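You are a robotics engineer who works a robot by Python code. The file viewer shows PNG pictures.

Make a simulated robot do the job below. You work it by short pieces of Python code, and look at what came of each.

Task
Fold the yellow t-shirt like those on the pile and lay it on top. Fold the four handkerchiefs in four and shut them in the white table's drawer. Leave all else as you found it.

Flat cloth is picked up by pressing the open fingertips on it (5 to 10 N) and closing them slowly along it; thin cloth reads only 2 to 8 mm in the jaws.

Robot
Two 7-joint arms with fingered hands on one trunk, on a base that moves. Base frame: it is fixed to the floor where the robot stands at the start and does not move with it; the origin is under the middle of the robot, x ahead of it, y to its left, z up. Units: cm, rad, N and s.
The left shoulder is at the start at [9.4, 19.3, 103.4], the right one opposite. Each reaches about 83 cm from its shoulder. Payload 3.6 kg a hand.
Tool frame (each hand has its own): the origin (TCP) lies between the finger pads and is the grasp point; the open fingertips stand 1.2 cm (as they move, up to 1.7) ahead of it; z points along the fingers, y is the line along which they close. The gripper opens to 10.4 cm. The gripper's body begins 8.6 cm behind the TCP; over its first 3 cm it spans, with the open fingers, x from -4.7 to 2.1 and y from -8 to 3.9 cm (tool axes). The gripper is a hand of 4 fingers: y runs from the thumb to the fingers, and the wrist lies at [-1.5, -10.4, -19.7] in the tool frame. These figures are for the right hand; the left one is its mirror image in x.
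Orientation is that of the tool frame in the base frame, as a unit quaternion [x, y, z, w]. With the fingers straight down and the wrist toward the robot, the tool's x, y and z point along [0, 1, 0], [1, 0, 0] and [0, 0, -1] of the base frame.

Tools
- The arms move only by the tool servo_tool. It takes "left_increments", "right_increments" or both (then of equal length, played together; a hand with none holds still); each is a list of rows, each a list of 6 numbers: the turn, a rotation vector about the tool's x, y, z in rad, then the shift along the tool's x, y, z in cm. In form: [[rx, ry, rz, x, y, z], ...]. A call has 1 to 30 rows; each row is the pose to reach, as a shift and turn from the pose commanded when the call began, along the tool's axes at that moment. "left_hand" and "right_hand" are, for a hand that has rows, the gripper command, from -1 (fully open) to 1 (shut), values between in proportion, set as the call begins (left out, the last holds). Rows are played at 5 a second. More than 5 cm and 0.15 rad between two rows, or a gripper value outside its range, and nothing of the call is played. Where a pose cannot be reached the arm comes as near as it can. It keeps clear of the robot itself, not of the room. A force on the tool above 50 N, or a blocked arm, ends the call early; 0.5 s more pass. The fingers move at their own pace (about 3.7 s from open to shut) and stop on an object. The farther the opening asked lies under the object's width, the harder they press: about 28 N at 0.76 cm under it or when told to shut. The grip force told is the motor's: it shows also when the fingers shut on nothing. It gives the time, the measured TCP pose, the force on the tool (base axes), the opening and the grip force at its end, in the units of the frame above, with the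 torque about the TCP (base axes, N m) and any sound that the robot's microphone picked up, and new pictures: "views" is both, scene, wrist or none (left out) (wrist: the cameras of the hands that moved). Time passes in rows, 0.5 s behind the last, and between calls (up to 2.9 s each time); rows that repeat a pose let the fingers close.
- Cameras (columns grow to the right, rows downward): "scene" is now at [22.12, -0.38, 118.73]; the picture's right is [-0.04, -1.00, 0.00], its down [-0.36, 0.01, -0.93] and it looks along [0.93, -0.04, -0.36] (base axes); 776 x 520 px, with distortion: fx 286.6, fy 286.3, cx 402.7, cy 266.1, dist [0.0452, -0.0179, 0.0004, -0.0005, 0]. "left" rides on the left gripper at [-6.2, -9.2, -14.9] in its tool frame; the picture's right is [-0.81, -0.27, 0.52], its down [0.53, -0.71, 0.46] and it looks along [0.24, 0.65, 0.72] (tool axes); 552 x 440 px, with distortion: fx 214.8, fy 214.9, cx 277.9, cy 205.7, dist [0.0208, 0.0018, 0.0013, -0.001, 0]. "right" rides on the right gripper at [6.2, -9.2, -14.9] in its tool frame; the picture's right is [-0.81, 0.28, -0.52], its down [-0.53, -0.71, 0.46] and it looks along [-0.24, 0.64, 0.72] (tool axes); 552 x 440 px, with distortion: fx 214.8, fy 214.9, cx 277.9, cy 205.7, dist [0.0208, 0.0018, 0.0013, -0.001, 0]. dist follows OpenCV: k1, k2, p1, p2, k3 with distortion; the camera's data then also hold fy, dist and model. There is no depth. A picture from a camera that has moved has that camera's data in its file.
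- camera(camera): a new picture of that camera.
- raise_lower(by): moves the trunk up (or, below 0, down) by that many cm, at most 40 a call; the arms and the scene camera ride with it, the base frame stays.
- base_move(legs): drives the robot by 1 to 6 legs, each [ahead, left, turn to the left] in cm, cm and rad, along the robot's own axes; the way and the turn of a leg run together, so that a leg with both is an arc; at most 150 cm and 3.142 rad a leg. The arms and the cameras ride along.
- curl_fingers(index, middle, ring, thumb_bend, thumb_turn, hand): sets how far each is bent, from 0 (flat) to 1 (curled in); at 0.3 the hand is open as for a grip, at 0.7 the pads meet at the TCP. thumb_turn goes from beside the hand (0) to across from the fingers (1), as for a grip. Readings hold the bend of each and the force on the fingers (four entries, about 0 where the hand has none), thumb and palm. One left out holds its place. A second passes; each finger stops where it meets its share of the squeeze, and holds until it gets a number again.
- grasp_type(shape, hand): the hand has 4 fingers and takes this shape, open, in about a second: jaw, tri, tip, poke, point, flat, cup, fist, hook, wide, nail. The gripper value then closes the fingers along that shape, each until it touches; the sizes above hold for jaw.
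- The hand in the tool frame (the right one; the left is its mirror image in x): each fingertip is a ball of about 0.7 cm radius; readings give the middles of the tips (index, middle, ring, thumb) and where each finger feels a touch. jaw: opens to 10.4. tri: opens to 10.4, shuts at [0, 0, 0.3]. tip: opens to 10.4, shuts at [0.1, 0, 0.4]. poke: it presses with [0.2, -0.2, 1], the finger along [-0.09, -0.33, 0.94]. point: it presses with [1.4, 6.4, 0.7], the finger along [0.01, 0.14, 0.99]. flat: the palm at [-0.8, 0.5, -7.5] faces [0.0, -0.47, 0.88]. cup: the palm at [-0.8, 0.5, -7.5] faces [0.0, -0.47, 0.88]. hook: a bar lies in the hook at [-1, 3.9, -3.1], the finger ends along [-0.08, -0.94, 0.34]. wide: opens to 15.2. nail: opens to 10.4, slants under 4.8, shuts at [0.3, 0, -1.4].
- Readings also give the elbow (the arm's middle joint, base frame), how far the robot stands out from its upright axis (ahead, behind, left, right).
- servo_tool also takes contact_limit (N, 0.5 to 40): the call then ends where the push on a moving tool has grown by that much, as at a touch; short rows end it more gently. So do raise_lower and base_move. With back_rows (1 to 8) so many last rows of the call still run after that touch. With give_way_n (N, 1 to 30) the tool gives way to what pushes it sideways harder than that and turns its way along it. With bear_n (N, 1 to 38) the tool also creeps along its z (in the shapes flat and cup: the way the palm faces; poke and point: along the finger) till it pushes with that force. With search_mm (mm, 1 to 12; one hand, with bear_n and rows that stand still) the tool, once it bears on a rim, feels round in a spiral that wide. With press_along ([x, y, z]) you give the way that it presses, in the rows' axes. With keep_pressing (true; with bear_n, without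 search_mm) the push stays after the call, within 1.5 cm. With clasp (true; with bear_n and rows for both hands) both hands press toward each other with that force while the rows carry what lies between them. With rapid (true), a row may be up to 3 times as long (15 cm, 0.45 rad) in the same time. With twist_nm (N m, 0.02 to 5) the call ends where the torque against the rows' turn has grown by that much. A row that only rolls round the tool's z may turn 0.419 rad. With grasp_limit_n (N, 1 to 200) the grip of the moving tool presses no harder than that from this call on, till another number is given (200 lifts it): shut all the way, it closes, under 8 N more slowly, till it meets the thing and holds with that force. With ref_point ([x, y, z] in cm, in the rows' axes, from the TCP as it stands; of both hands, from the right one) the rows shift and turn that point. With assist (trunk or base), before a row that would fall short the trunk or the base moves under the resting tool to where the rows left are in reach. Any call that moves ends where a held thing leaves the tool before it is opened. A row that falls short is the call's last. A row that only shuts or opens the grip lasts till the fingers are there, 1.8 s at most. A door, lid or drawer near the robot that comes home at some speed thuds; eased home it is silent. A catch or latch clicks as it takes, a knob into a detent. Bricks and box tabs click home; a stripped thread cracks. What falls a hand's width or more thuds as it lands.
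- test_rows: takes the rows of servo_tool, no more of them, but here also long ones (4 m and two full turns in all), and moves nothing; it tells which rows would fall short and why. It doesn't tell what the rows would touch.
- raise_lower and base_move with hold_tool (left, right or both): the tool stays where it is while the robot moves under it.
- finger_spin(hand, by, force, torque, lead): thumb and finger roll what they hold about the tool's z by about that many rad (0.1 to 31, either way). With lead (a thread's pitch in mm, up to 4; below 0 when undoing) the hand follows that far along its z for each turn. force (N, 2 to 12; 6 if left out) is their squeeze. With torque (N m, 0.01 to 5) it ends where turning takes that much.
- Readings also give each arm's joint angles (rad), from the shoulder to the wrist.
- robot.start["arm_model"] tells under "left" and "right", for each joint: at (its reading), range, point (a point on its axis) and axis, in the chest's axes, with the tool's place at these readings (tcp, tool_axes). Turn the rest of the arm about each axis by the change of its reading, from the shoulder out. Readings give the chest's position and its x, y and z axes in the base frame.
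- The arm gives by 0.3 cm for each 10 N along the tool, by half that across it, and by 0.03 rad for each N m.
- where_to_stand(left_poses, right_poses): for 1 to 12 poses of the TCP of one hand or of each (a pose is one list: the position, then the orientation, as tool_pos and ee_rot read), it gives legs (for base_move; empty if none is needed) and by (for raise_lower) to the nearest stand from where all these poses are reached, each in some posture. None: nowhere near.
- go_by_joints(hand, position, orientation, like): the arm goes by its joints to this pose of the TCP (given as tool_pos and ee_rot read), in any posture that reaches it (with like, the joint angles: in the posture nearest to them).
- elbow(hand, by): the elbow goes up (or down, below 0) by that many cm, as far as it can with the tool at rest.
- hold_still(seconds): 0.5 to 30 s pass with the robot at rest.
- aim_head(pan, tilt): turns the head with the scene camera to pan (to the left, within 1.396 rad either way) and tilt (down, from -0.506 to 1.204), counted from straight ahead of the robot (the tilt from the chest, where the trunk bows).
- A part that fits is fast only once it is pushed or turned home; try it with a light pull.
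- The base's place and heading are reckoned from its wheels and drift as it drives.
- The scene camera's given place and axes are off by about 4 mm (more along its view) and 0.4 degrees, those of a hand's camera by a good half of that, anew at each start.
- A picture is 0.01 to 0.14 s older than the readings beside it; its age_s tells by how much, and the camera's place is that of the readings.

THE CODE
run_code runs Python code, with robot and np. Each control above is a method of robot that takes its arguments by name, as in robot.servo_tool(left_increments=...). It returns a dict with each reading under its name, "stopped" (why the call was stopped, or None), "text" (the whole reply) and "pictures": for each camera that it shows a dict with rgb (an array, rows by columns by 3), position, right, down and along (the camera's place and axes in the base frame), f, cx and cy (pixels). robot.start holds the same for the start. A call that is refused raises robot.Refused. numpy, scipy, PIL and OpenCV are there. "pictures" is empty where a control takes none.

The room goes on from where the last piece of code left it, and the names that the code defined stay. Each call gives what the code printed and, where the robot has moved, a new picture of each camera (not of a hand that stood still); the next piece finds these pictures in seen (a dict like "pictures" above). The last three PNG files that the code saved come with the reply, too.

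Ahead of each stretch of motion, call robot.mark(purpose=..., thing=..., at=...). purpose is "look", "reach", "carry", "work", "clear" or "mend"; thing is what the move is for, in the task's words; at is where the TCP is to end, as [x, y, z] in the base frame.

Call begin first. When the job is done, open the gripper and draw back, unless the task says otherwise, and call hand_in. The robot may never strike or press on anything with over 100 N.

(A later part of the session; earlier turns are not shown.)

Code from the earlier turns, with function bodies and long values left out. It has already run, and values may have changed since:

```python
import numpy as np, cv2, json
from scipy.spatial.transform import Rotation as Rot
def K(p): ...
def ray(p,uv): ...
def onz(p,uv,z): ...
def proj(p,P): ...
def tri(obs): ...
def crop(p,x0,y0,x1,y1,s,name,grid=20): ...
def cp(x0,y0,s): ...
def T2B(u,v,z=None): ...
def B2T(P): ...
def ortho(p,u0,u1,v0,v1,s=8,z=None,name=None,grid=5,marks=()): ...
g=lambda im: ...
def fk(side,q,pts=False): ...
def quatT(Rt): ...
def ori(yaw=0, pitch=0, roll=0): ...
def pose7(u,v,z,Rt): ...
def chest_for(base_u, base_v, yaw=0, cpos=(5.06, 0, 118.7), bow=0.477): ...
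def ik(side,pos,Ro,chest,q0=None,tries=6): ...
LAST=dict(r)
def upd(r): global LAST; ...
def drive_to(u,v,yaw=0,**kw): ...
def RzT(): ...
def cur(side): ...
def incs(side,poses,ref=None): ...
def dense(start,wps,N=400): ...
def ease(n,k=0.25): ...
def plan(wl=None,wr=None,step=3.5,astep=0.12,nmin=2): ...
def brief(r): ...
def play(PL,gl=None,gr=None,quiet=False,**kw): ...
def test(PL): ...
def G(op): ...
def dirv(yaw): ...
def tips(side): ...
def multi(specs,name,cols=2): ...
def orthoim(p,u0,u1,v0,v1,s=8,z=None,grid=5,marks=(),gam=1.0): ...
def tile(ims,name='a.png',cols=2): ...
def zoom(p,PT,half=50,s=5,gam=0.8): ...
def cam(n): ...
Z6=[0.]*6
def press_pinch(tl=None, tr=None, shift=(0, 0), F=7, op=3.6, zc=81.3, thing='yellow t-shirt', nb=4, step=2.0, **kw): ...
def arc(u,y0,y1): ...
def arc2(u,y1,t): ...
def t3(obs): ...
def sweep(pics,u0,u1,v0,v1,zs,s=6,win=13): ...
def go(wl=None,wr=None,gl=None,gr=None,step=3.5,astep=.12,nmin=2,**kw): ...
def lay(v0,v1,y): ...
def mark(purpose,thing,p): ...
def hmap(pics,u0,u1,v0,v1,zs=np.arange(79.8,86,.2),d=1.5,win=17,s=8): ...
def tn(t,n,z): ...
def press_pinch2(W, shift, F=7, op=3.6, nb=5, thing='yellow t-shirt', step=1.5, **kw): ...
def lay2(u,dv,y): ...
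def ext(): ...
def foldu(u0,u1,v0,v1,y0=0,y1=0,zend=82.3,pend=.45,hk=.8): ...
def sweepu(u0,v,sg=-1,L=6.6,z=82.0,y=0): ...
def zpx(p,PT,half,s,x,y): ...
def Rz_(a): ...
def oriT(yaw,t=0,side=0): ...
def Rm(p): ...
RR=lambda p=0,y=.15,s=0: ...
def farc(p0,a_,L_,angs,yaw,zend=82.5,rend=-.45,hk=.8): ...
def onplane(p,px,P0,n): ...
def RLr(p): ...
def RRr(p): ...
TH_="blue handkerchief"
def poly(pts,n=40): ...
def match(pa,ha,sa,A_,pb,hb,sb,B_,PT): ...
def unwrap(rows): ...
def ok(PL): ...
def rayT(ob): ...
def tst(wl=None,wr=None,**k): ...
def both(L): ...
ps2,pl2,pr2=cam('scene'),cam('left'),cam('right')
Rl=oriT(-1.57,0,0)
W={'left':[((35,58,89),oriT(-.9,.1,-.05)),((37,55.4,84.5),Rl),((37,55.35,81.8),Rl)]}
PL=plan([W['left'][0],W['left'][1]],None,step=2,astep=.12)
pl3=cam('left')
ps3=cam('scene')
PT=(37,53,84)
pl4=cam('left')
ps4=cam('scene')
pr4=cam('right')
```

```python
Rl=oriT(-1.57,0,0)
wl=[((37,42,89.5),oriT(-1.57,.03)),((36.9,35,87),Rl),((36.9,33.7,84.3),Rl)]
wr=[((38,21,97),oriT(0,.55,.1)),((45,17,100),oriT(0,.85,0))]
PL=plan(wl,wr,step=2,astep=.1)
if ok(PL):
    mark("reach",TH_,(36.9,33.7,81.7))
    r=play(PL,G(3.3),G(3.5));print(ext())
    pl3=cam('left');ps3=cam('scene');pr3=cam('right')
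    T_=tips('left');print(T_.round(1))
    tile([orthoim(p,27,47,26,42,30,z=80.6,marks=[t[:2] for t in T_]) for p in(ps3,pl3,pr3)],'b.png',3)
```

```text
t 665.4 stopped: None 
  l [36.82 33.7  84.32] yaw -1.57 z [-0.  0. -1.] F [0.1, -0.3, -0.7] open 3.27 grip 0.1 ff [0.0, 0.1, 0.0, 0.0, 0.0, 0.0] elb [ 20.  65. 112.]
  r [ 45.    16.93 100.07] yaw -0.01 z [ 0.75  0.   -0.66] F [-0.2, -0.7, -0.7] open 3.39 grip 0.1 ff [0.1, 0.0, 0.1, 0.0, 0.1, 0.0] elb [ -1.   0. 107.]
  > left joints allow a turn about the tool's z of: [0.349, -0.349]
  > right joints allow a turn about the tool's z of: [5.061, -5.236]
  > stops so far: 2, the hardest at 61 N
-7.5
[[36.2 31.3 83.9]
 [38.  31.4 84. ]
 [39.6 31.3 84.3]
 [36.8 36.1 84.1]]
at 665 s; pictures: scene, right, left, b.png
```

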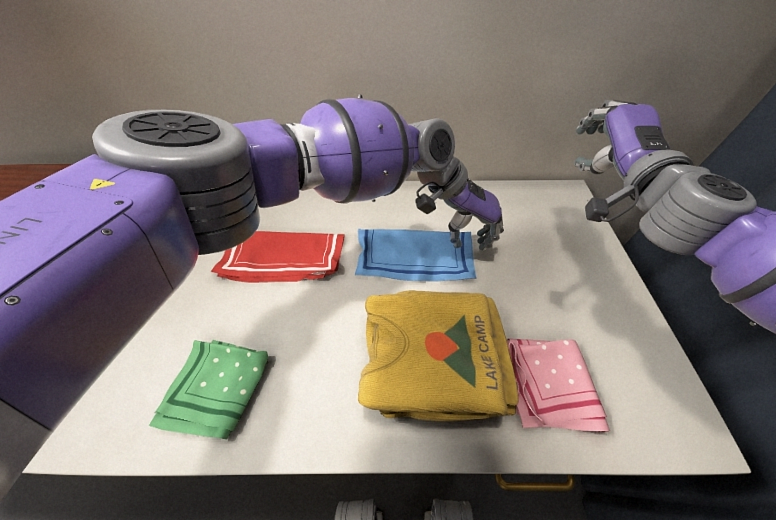

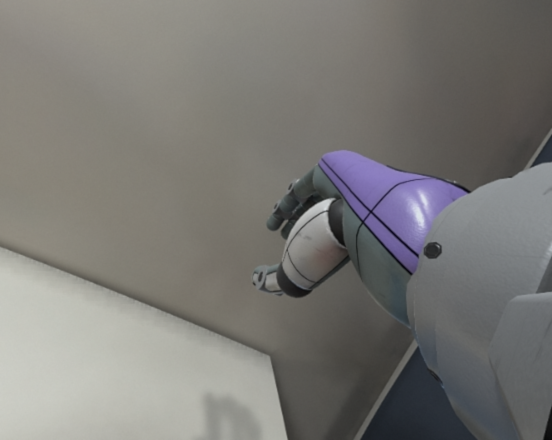

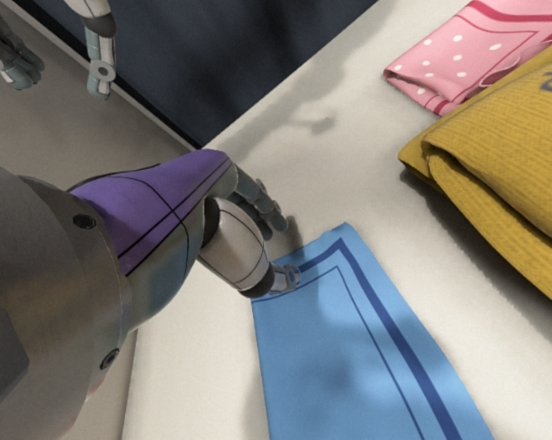

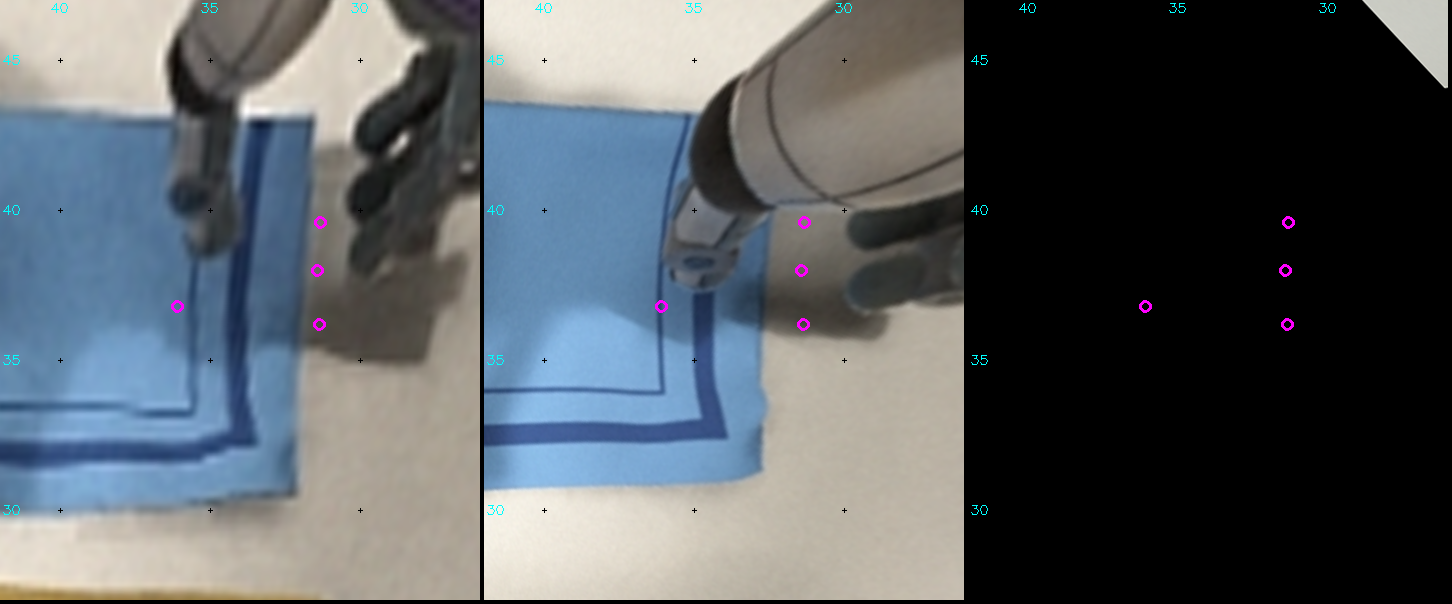

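```python
r=press_pinch2({'left':[((36.9,33.75,81.7),Rl)]},{'left':-1.6},F=7,op=3.3,nb=4,thing=TH_)
MEND=False
pl3=cam('left');ps3=cam('scene')
mark("carry",TH_,(37,37.5,88))
r=go([((36.9,35.7,84),Rl),((36.9,37.5,88),Rl)],None,step=1.2)
pl4=cam('left');ps4=cam('scene');pr4=cam('right')
PT=(37,37,84)
tile([zoom(ps3,PT,37,8),zoom(pl3,PT,60,5),zoom(ps4,PT,37,8),zoom(pl4,PT,100,3)],'b.png',2)
```

```text
t 667.3 stopped: None 
  l [36.89 33.65 81.22] yaw -1.57 z [ 0.01  0.   -1.  ] F [-0.9, 0.5, 9.8] open 3.36 grip 0.1 ff [0.1, 0.0, 0.0, 0.0, 0.0, 0.0] elb [ 19.  64. 110.]
  r [ 44.95  16.99 100.03] yaw -0.01 z [ 0.75 -0.   -0.66] F [0.0, -0.5, -0.7] open 3.39 grip 0.0 ff [0.0, 0.0, 0.0, 0.1, 0.1, 0.0] elb [ -1.   0. 106.]
  > left joints allow a turn about the tool's z of: [0.349, -0.349]
  > stops so far: 2, the hardest at 61 N
t 669.4 stopped: None 
  l [36.88 35.23 81.3 ] yaw -1.58 z [ 0.01 -0.   -1.  ] F [0.1, -0.5, 3.9] open 0.0 grip 28.1 ff [0.0, 0.1, 0.1, 0.0, 0.0, 0.0] elb [ 19.  66. 110.]
  r [ 44.96  16.98 100.05] yaw -0.01 z [ 0.75 -0.   -0.66] F [-0.1, -0.7, -0.6] open 3.39 grip 0.1 ff [0.1, 0.1, 0.0, 0.0, 0.1, 0.0] elb [ -1.   0. 106.]
  > left joints allow a turn about the tool's z of: [0.349, -0.349]
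  > stops so far: 2, the hardest at 61 N
t 671.7 stopped: None 
  l [36.92 37.6  87.68] yaw -1.57 z [-0.01  0.   -1.  ] F [0.0, -0.6, -0.8] open 0.0 grip 28.7 ff [0.0, 0.1, 0.1, 0.1, 0.0, 0.0] elb [ 20.  69. 114.]
  r [ 45.01  16.98 100.02] yaw -0.01 z [ 0.75 -0.   -0.66] F [-0.1, -0.5, -0.8] open 3.39 grip 0.1 ff [0.0, 0.1, 0.1, 0.1, 0.0, 0.0] elb [ -1.   0. 106.]
  > left joints allow a turn about the tool's z of: [0.524, -0.349]
  > stops so far: 2, the hardest at 61 N
at 672 s; pictures: scene, left, b.png
```

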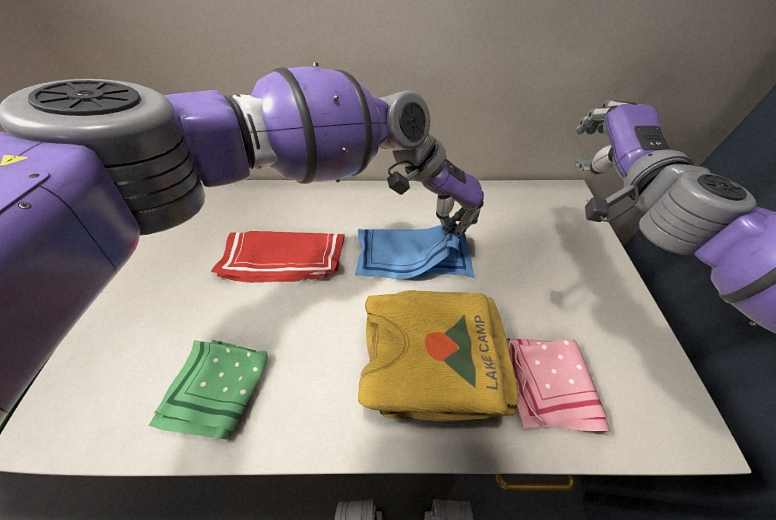

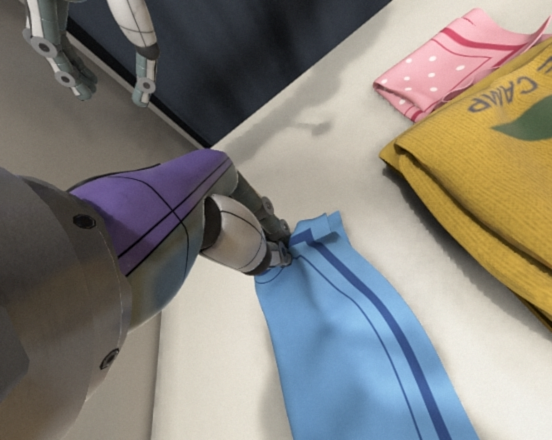

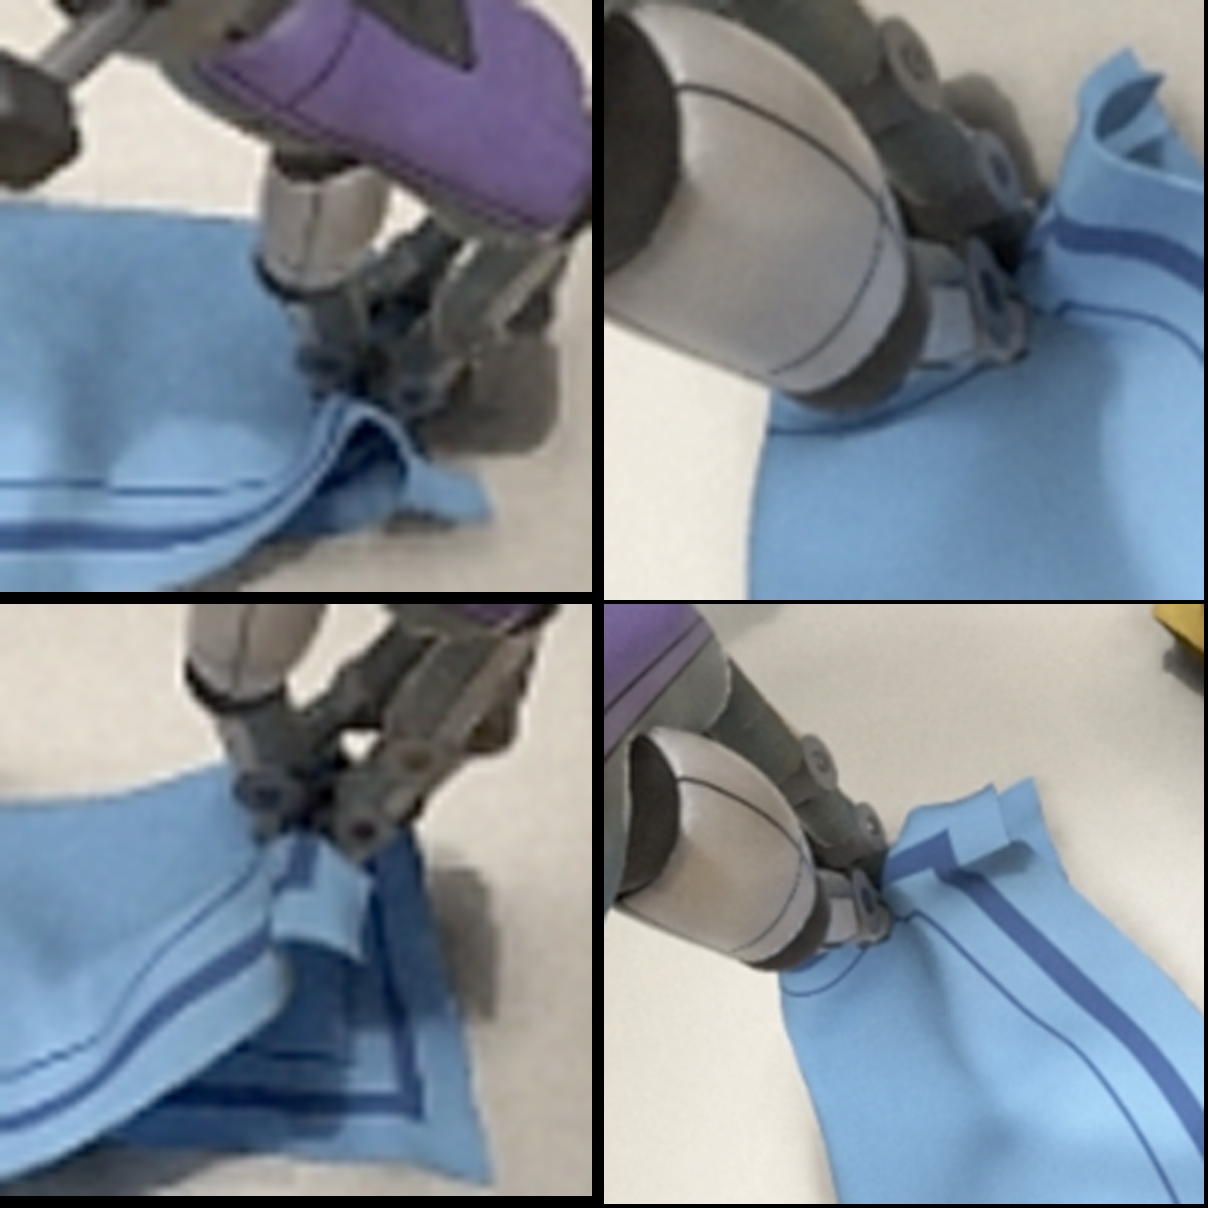

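```python
print(LAST['text'][:2500])
pl4=cam('left');ps4=cam('scene')
tile([orthoim(p,27,47,26,46,30,z=80.2) for p in(ps4,pl4)],'b.png',2)
```

```text
time: 671.7
left_tool_pos: [120.86, 36.77, 87.68]
left_ee_rot: [0.993, 0.115, -0.004, -0.002]
left_wrist_force: [0.0, -0.6, -0.8]
left_torque: [0.03, -0.01, 0.02]
left_opening: 0.0
left_gripper_force: 28.7
left_shape: jaw
left_bend: [0.7, 0.71, 0.72, 0.7, 1.0]
left_finger forces: [0.0, 0.1, 0.1, 0.1, 0.0, 0.0]
left_fingertips: [[-0.73, 0.3, 0.41], [0.69, 0.42, 0.39], [2.71, 0.01, 0.01], [0.17, -0.76, 0.3]]
left_joint angles: [1.929, 0.195, -1.752, 1.147, 2.026, -0.852, -0.829]
left_elbow: [97.4, 63.9, 114.1]
right_tool_pos: [133.36, 18.48, 100.02]
right_ee_rot: [0.57, 0.71, 0.324, 0.256]
right_wrist_force: [-0.1, -0.5, -0.8]
right_torque: [0.07, -0.15, 0.06]
right_opening: 3.39
right_gripper_force: 0.1
right_shape: jaw
right_bend: [0.56, 0.57, 0.56, 0.57, 1.0]
right_finger forces: [0.0, 0.1, 0.1, 0.1, 0.0, 0.0]
right_fingertips: [[0.65, 2.39, 0.41], [-1.14, 2.34, 0.47], [-2.79, 2.47, -0.01], [0.08, -2.53, 0.36]]
right_joint angles: [1.018, 1.136, -0.757, 1.96, -0.293, -0.667, 1.494]
right_elbow: [92.2, -8.4, 106.5]
left joints allow a turn about the tool's z of: [0.524, -0.349]
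trunk travel left (down, up): [-41.5, 12.1]
robot x, y, heading: [65.76, 33.21, 0.23]
stands out: [66.0, 26.0, 30.0, 54.0]
chest position: [70.61, 34.55, 119.07]
chest axes: [[0.8677, 0.2015, -0.4544], [-0.2262, 0.9741, 0.0], [0.4426, 0.1027, 0.8908]]
head pan, tilt: [0.0, 0.951]
stops so far: 2, the hardest at 61 N
at 672 s; pictures: b.png
```

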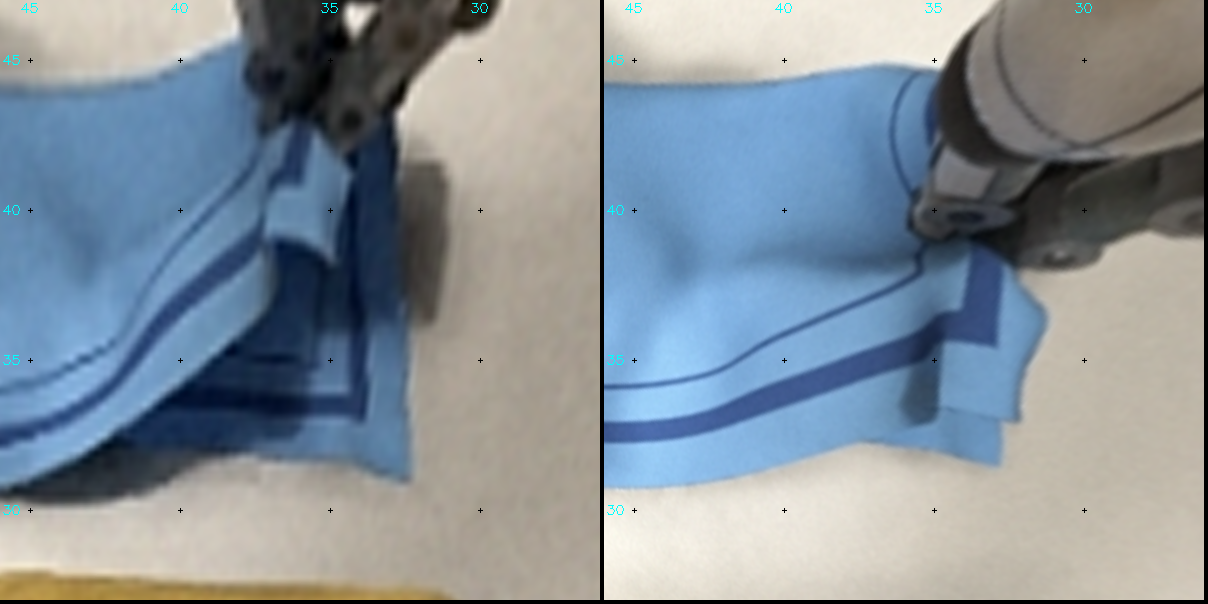

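```python
MEND=True
def tq(side):
    t=np.array(LAST[side+'_torque']);return RzT().T@t, RzT().T@np.array(LAST[side+'_wrist_force'])
Rl=oriT(-1.57,-.02,0)
mark("work",TH_,(36.9,35.4,82.1))
r=go([((36.9,36,84.5),Rl),((36.9,35.4,82.2),Rl)],None,step=1.2,quiet=True)
r=upd(robot.servo_tool(left_increments=[Z6]*3,left_hand=G(3.0)));t0=tq('left');print(t0,r['left_opening'])
pa=cam('left');sa=cam('scene')
T_=tips('left');print(T_.round(2))
tile([orthoim(p,27,47,26,46,30,z=80.3,marks=[t[:2] for t in T_]) for p in(sa,pa)],'b.png',2)
PT=(37,35,81.5)
tile([zoom(sa,PT,37,8),zoom(pa,PT,60,5)],'c.png',2)
```

```text
(array([ 0.06,  0.06, -0.02]), array([ 0.26, -0.67, -0.6 ])) 3.03
[[36.42 33.17 81.84]
 [38.04 33.15 81.79]
 [39.61 33.09 82.24]
 [36.93 37.71 81.98]]
at 675 s; pictures: scene, left, b.png, c.png
```

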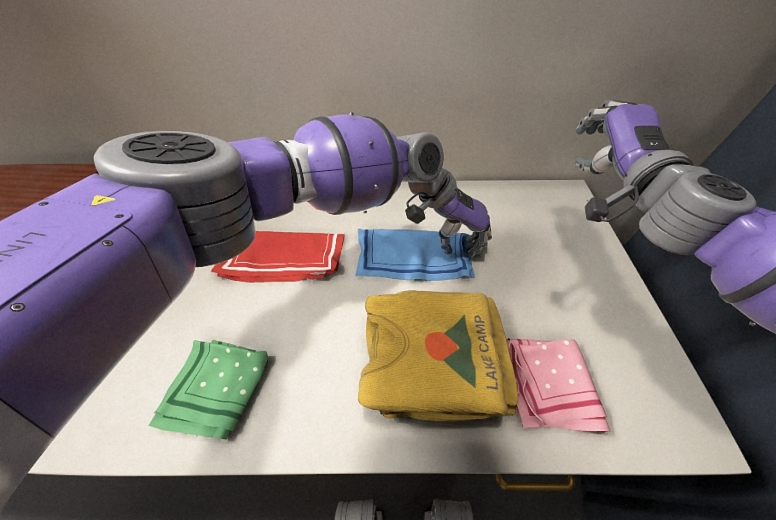

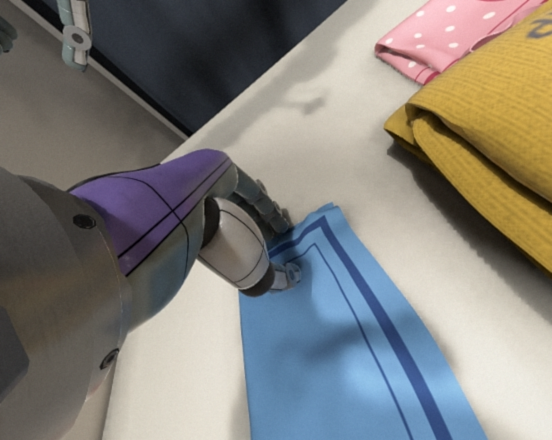

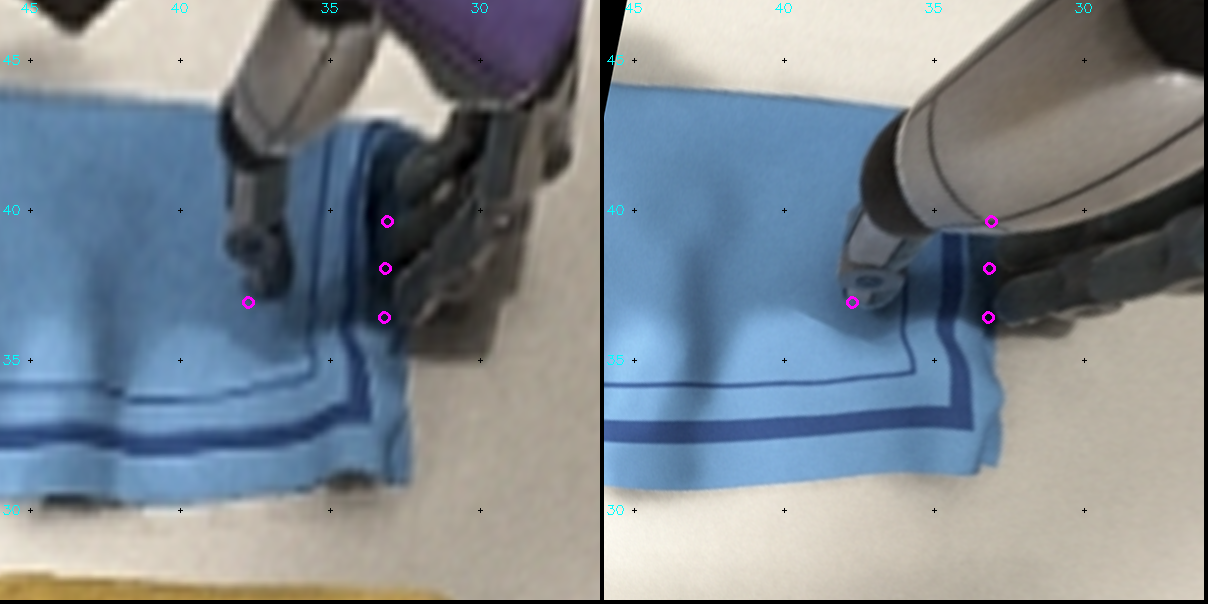

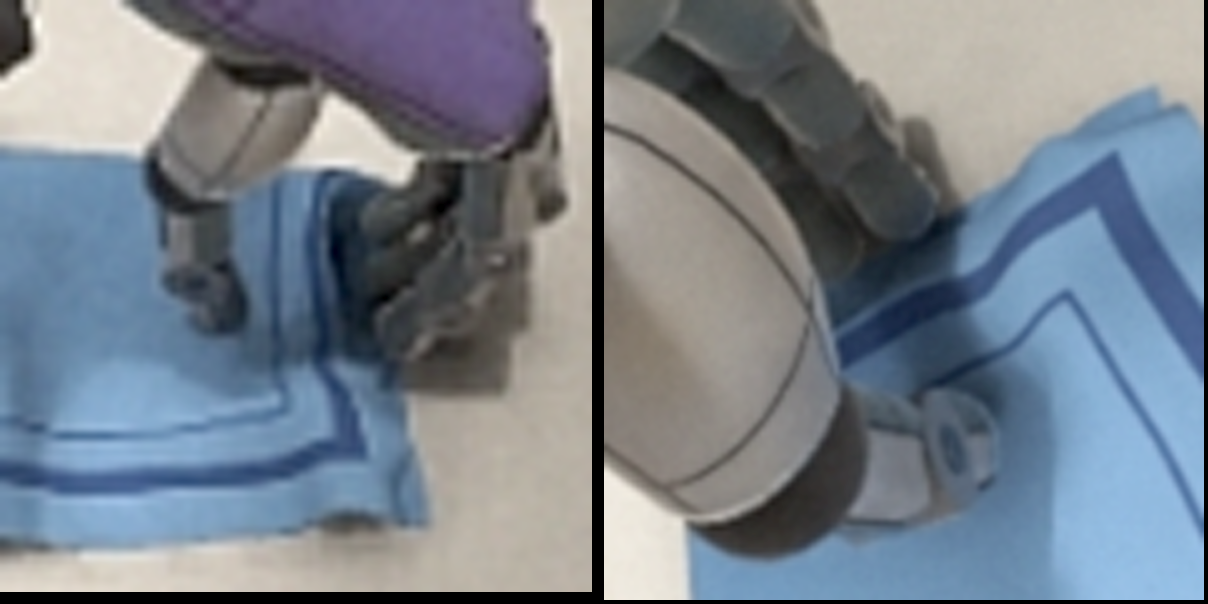

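```python
mark("reach",TH_,(36.9,35.6,81.3))
r=go([((36.9,35.6,81.75),Rl)],None,step=1,quiet=True)
r=upd(robot.servo_tool(left_increments=[Z6]*5,bear_n=8));brief(r)
t1=tq('left');dT=t1[0]-t0[0];dF=t1[1]-t0[1];print(dT,dF)
print('centre of push: du %.2f dv %.2f'%((-dT[1]*100-1.0*dF[0])/dF[2],(dT[0]*100-1.0*dF[1])/dF[2]))
print(tips('left').round(2))
```

```text
t 677.3 stopped: None 
  l [36.9  35.46 81.25] yaw -1.57 z [ 0.    0.01 -1.  ] F [-0.2, -1.0, 9.3] open 3.06 grip 0.0 ff [0.1, 0.0, 0.1, 0.0, 0.0, 0.0] elb [ 19.  66. 110.]
  r [ 44.96  16.98 100.02] yaw -0.01 z [ 0.75 -0.   -0.66] F [-0.1, -0.5, -0.7] open 3.39 grip 0.0 ff [0.1, 0.0, 0.1, 0.0, 0.1, 0.0] elb [ -1.   0. 106.]
  > left joints allow a turn about the tool's z of: [0.349, -0.349]
  > stops so far: 2, the hardest at 61 N
[-0.16  0.01  0.01] [-0.67 -0.26  9.9 ]
centre of push: du 0.00 dv -1.62
[[36.32 33.36 80.71]
 [38.01 33.25 80.78]
 [39.58 33.19 81.23]
 [36.89 37.81 80.97]]
at 677 s; pictures: scene, left
```

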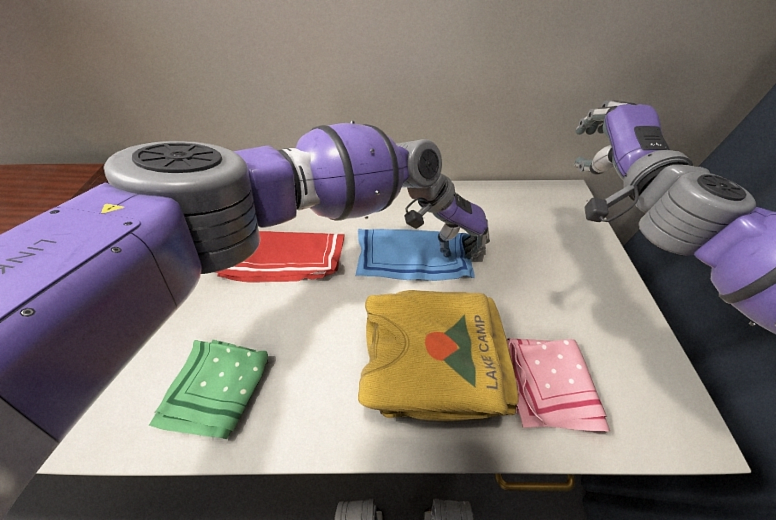

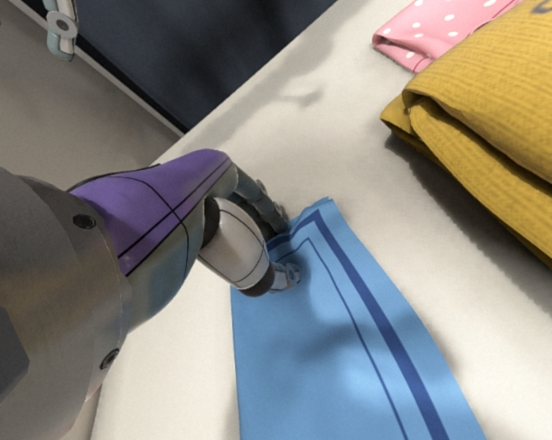

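```python
mark("work",TH_,(36.9,37,81.3))
n=9
r=upd(robot.servo_tool(left_increments=[[0,0,0,0,-1.5*min(1,(i+1)/6),0] for i in range(n)],left_hand=1,bear_n=9));brief(r)
t1=tq('left');print(t1[0]-t0[0],t1[1]-t0[1])
pl3=cam('left');ps3=cam('scene')
p0=cur('left')[0]
mark("carry",TH_,(37,38.3,86))
r=go([(p0+[0,.2,2.3],Rl),(p0+[0,1.3,5],Rl)],None,step=1.0)
pl4=cam('left');ps4=cam('scene')
PT=(37,37,84)
tile([zoom(ps3,PT,37,8),zoom(pl3,PT,60,5),zoom(ps4,PT,37,8),zoom(pl4,PT,75,4)],'b.png',2)
```

```text
t 679.6 stopped: None 
  l [36.9  36.95 81.37] yaw -1.57 z [ 0.    0.02 -1.  ] F [-1.5, -0.7, 10.1] open 0.0 grip 28.2 ff [0.0, 0.0, 0.1, 0.0, 0.0, 0.0] elb [ 19.  67. 110.]
  r [ 44.92  16.99 100.07] yaw -0.01 z [ 0.75 -0.   -0.66] F [-0.1, -0.7, -0.8] open 3.39 grip 0.1 ff [0.1, 0.0, 0.0, 0.0, 0.0, 0.1] elb [ -1.   0. 106.]
  > left joints allow a turn about the tool's z of: [0.349, -0.349]
  > stops so far: 2, the hardest at 61 N
[-0.01  0.    0.  ] [-1.87  0.33 10.7 ]
t 681.5 stopped: None 
  l [36.85 38.41 85.87] yaw -1.57 z [ 0.    0.02 -1.  ] F [0.2, -0.6, -0.7] open 0.0 grip 28.2 ff [0.0, 0.0, 0.1, 0.0, 0.0, 0.0] elb [ 20.  70. 112.]
  r [ 45.01  16.98 100.03] yaw -0.01 z [ 0.75 -0.   -0.66] F [-0.2, -0.7, -0.8] open 3.39 grip 0.0 ff [0.0, 0.1, 0.0, 0.0, 0.1, 0.1] elb [ -1.   0. 106.]
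  > left joints allow a turn about the tool's z of: [0.524, -0.349]
  > stops so far: 2, the hardest at 61 N
at 682 s; pictures: scene, left, b.png
```

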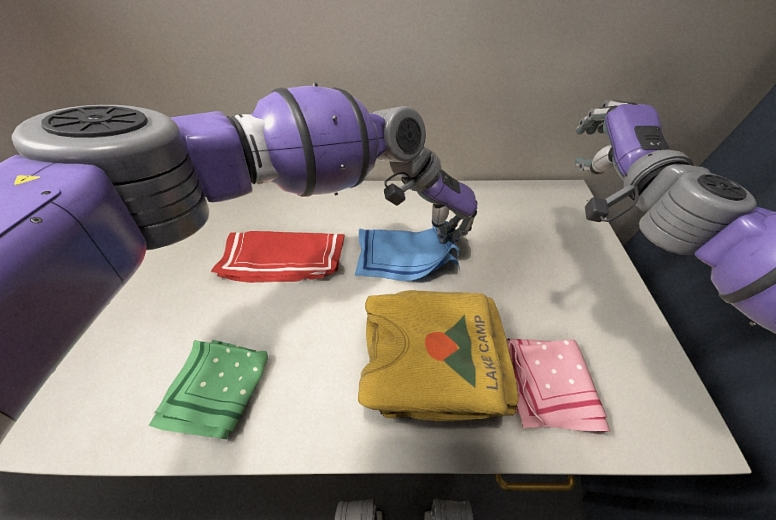

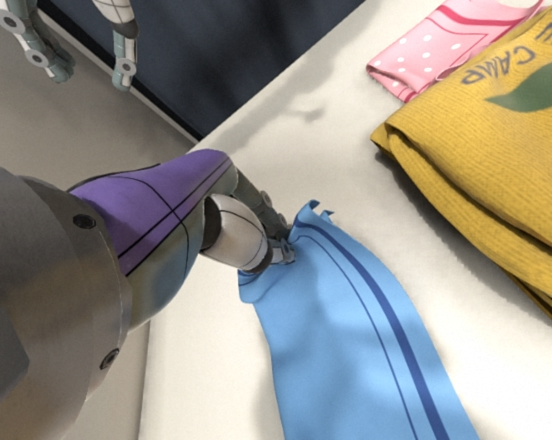

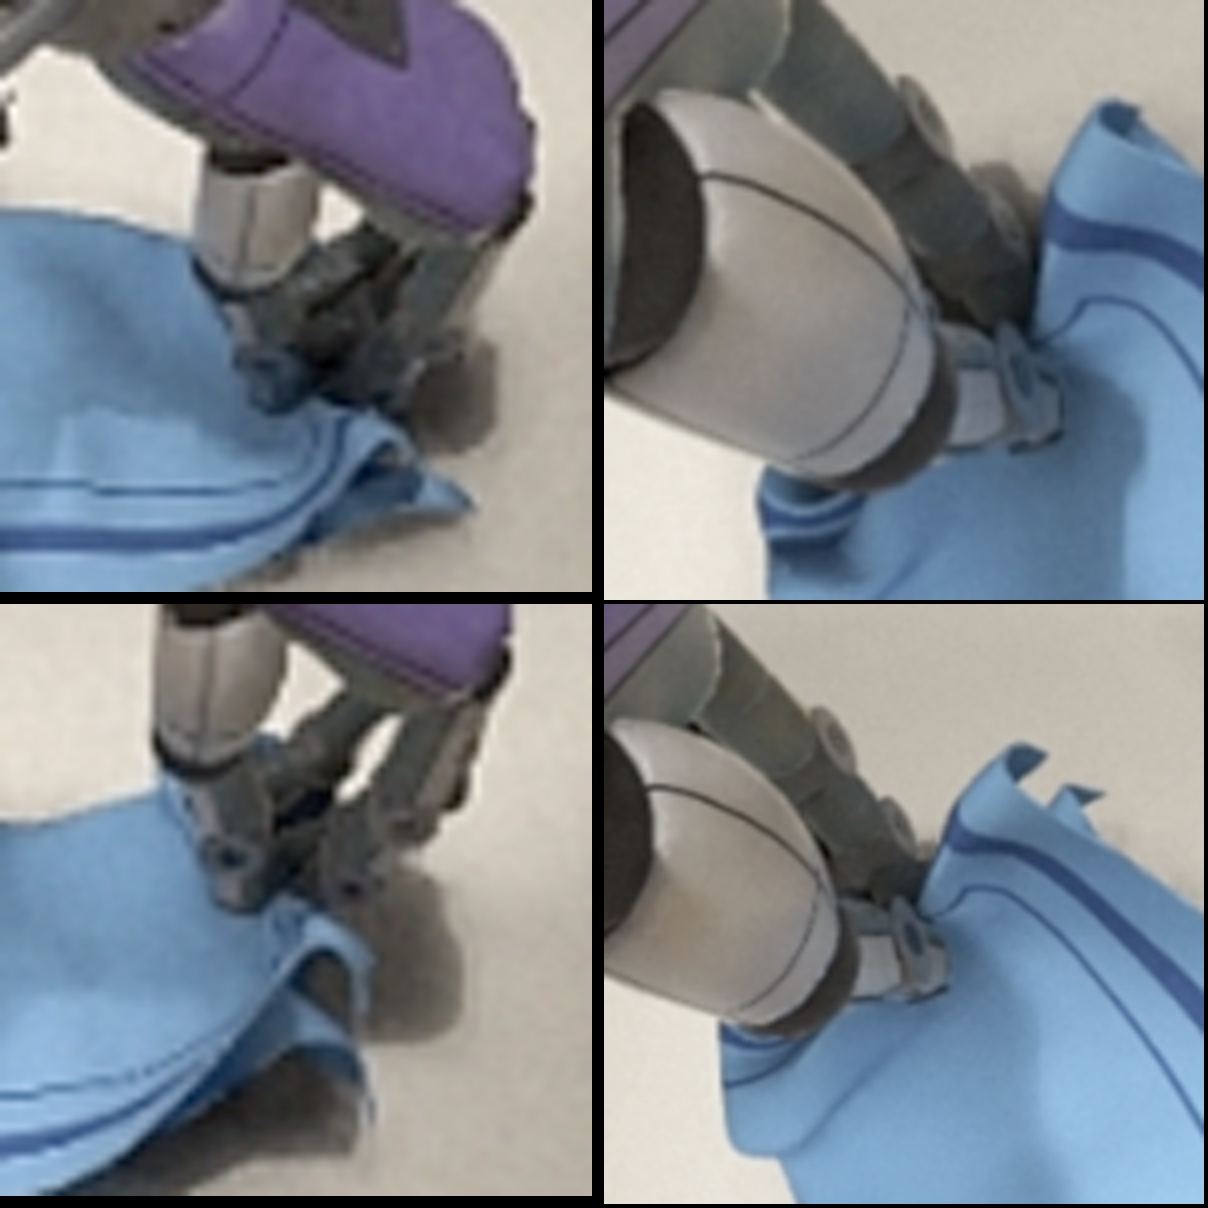

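```python
MEND=False
mark("carry",TH_,(36,50,105))
r=go([((36.9,42,92),oriT(-1.57,0)),((36.6,47,99),oriT(-1.5,0.03)),((36,50,105),oriT(-1.35,.08))],None,step=1.8)
pl4=cam('left');ps4=cam('scene')
PT=(36,50,95)
tile([zoom(ps4,PT,100,4),zoom(pl4,PT,133,3)],'b.png',2)
```

```text
t 685.2 stopped: None 
  l [ 36.02  49.97 104.98] yaw -1.35 z [ 0.01 -0.07 -1.  ] F [0.1, -0.5, -0.8] open 0.0 grip 28.4 ff [0.0, 0.1, 0.0, 0.0, 0.0, 0.0] elb [ 15.  83. 122.]
  r [ 45.    16.97 100.02] yaw -0.01 z [ 0.75 -0.   -0.66] F [-0.1, -0.8, -1.0] open 3.39 grip 0.0 ff [0.0, 0.0, 0.0, 0.0, 0.0, 0.0] elb [ -1.   0. 106.]
  > left joints allow a turn about the tool's z of: [1.571, -3.84]
  > stops so far: 2, the hardest at 61 N
at 686 s; pictures: scene, left, b.png
```

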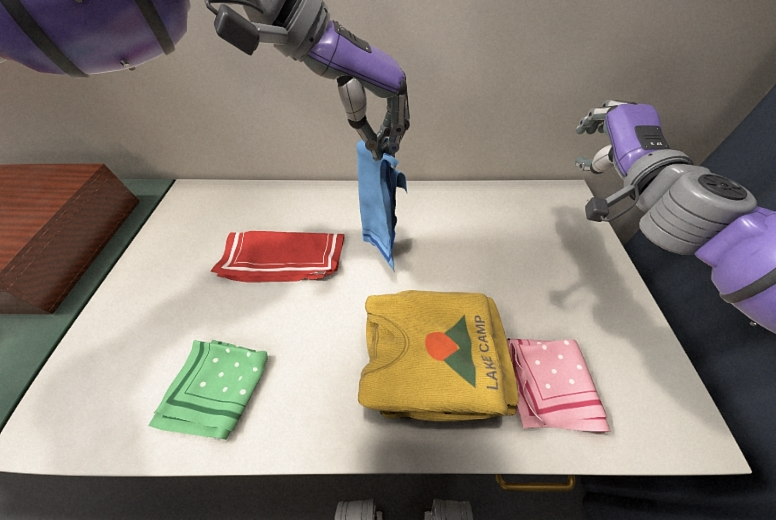

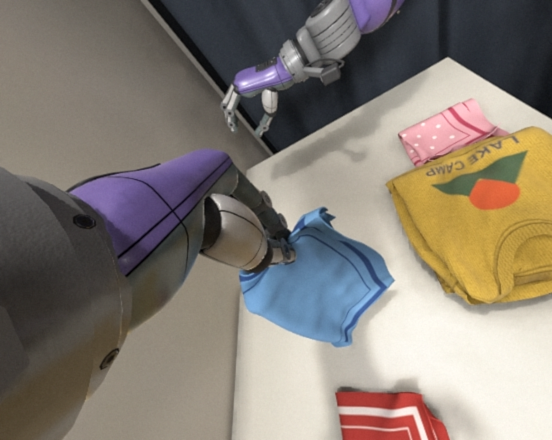

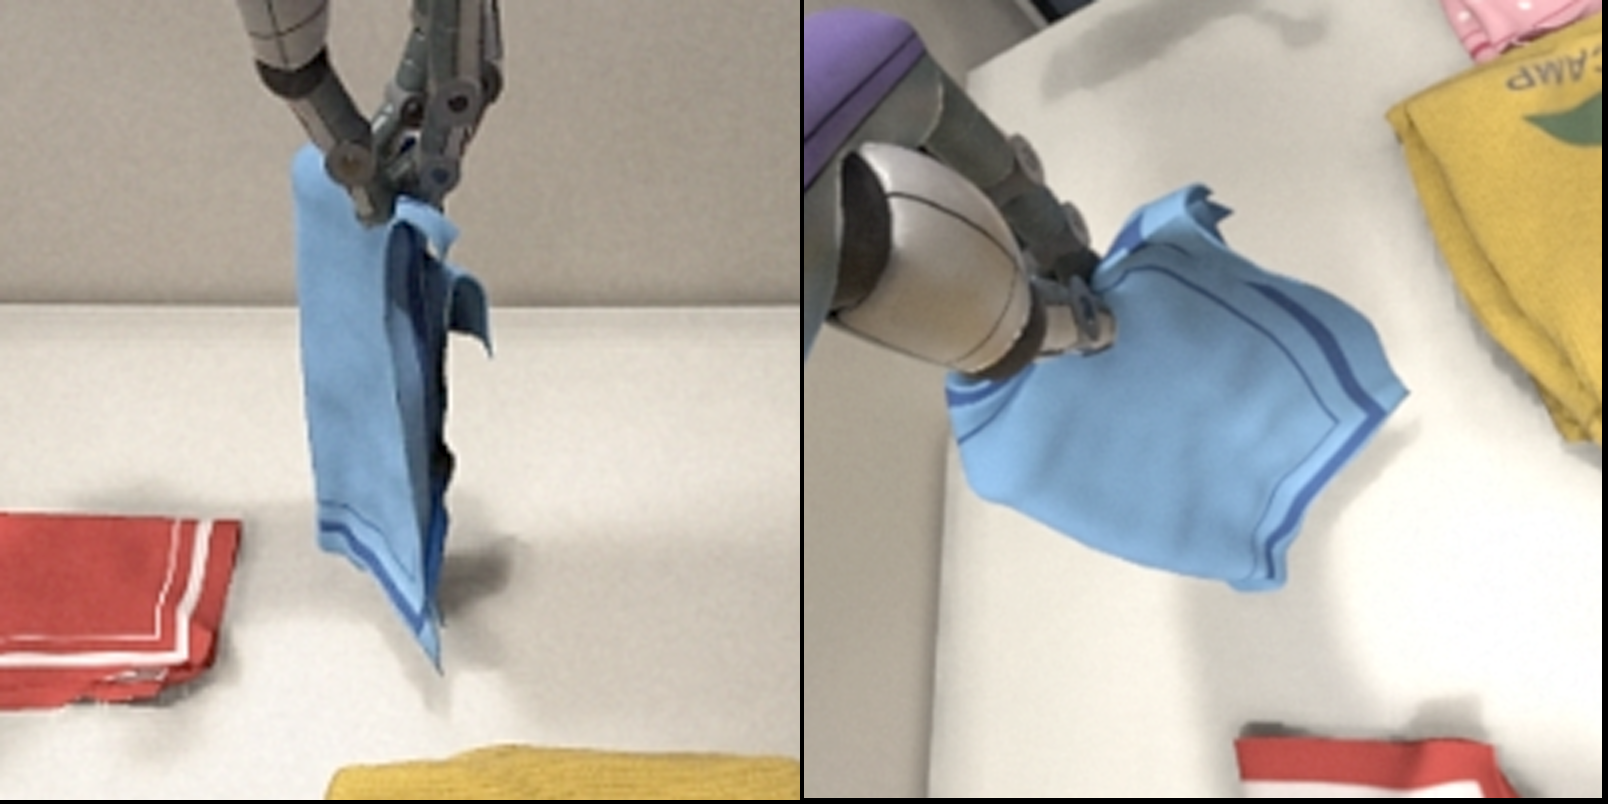

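```python
mark("carry",TH_,(34,61,109))
r=go([((34,61,109),oriT(-1.25,.15))],None,step=2,quiet=True)
mark("carry",TH_,(-11,61,109))
r=drive_to(-63,46.5);brief(r);print(ext())
```

```text
base [-63.52  46.49] 0.002 None
t 690.8 stopped: None 
  l [-11.76  61.21 108.91] yaw -1.25 z [ 0.05 -0.15 -0.99] F [0.5, -0.9, -1.2] open 0.0 grip 27.8 ff [0.0, 0.0, 0.1, 0.1, 0.0, 0.0] elb [-38.  91. 122.]
  r [-0.6  17.27 99.95] yaw -0.00 z [ 0.75  0.   -0.66] F [0.0, -0.4, -0.6] open 3.39 grip 0.0 ff [0.1, 0.0, 0.0, 0.0, 0.0, 0.0] elb [-47.   0. 106.]
  > stops so far: 2, the hardest at 61 N
-7.5
at 691 s; pictures: scene, right, left
```

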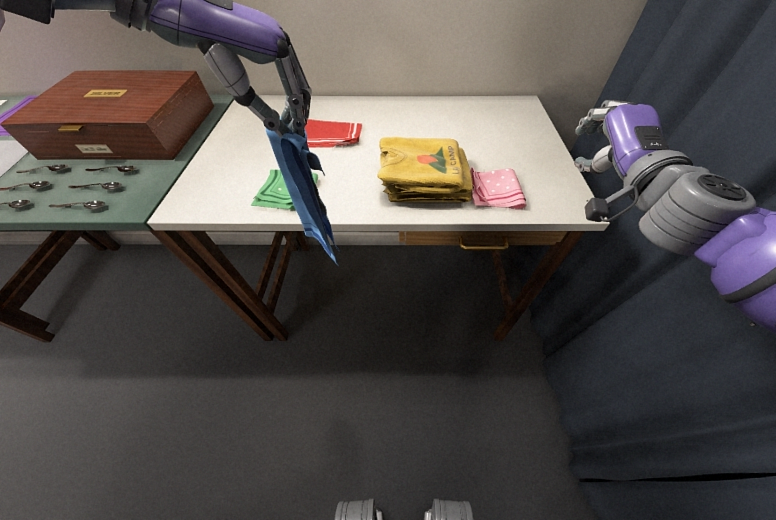

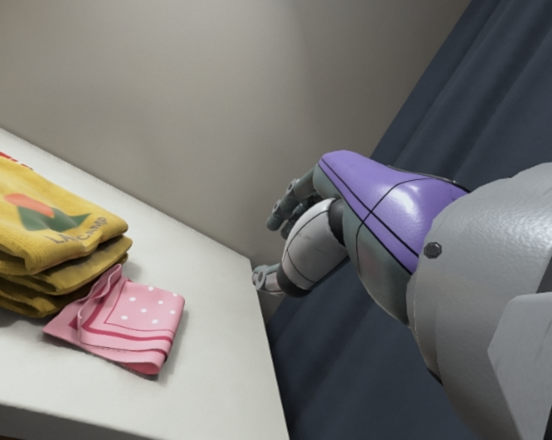

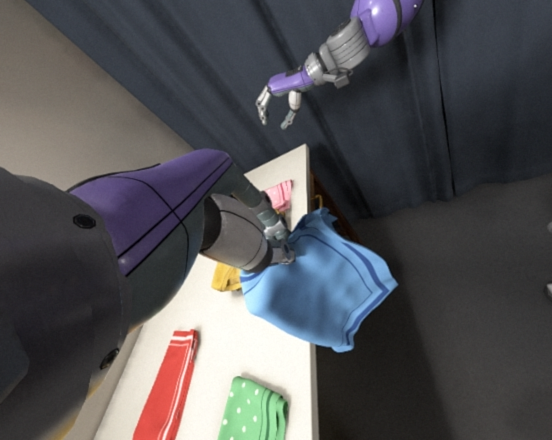

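```python
ps5=cam('scene');pl5=cam('left');pr5=cam('right')
PT=(0,27,73)
tile([zoom(ps5,PT,90,5,.6),zoom(pl5,PT,45,10,.6)],'b.png',2)
for pt in (1.1,1.25,1.4):
    Rr=oriT(0,pt,0)
    wr=[((-8,22,88),oriT(0,1.0,0)),((-9,27,75),Rr),((-0.3,27,72.5),Rr),((-10,27,72.5),Rr),((-20,27,72.5),Rr),((-30,27,72.5),Rr)]
    print(pt,tst(None,wr,step=3))
def pose(side,p,R_): return [float(x) for x in T2B(*p)]+[float(x) for x in Rot.from_matrix(RzT()@R_).as_quat()]
Rr=oriT(0,1.25,0)
print(robot.where_to_stand(right_poses=[pose('right',p,Rr) for p in[(-0.3,27,72.5),(-15,27,72.5),(-30,27,72.5)]])['text'])
print(LAST['chest position'],LAST['chest axes'])
```

```text
1.1 True
1.25 True
TEST FAIL 40 rows: right hand would fall short: row 16, 17, 18, 19 (row 16: joint 7 at its end (1 is at the shoulder); short by 2.2 cm and 0.0 rad; another posture of the arm reaches the last pose; with assist the robot looks for a place from which the rows are in reach)
1.4 False
legs: []
by: -20.0
[26.02, 24.36, 119.09] [[0.8666, 0.2052, -0.4549], [-0.2305, 0.9731, 0.0], [0.4427, 0.1049, 0.8905]]
at 693 s; pictures: scene, b.png
```

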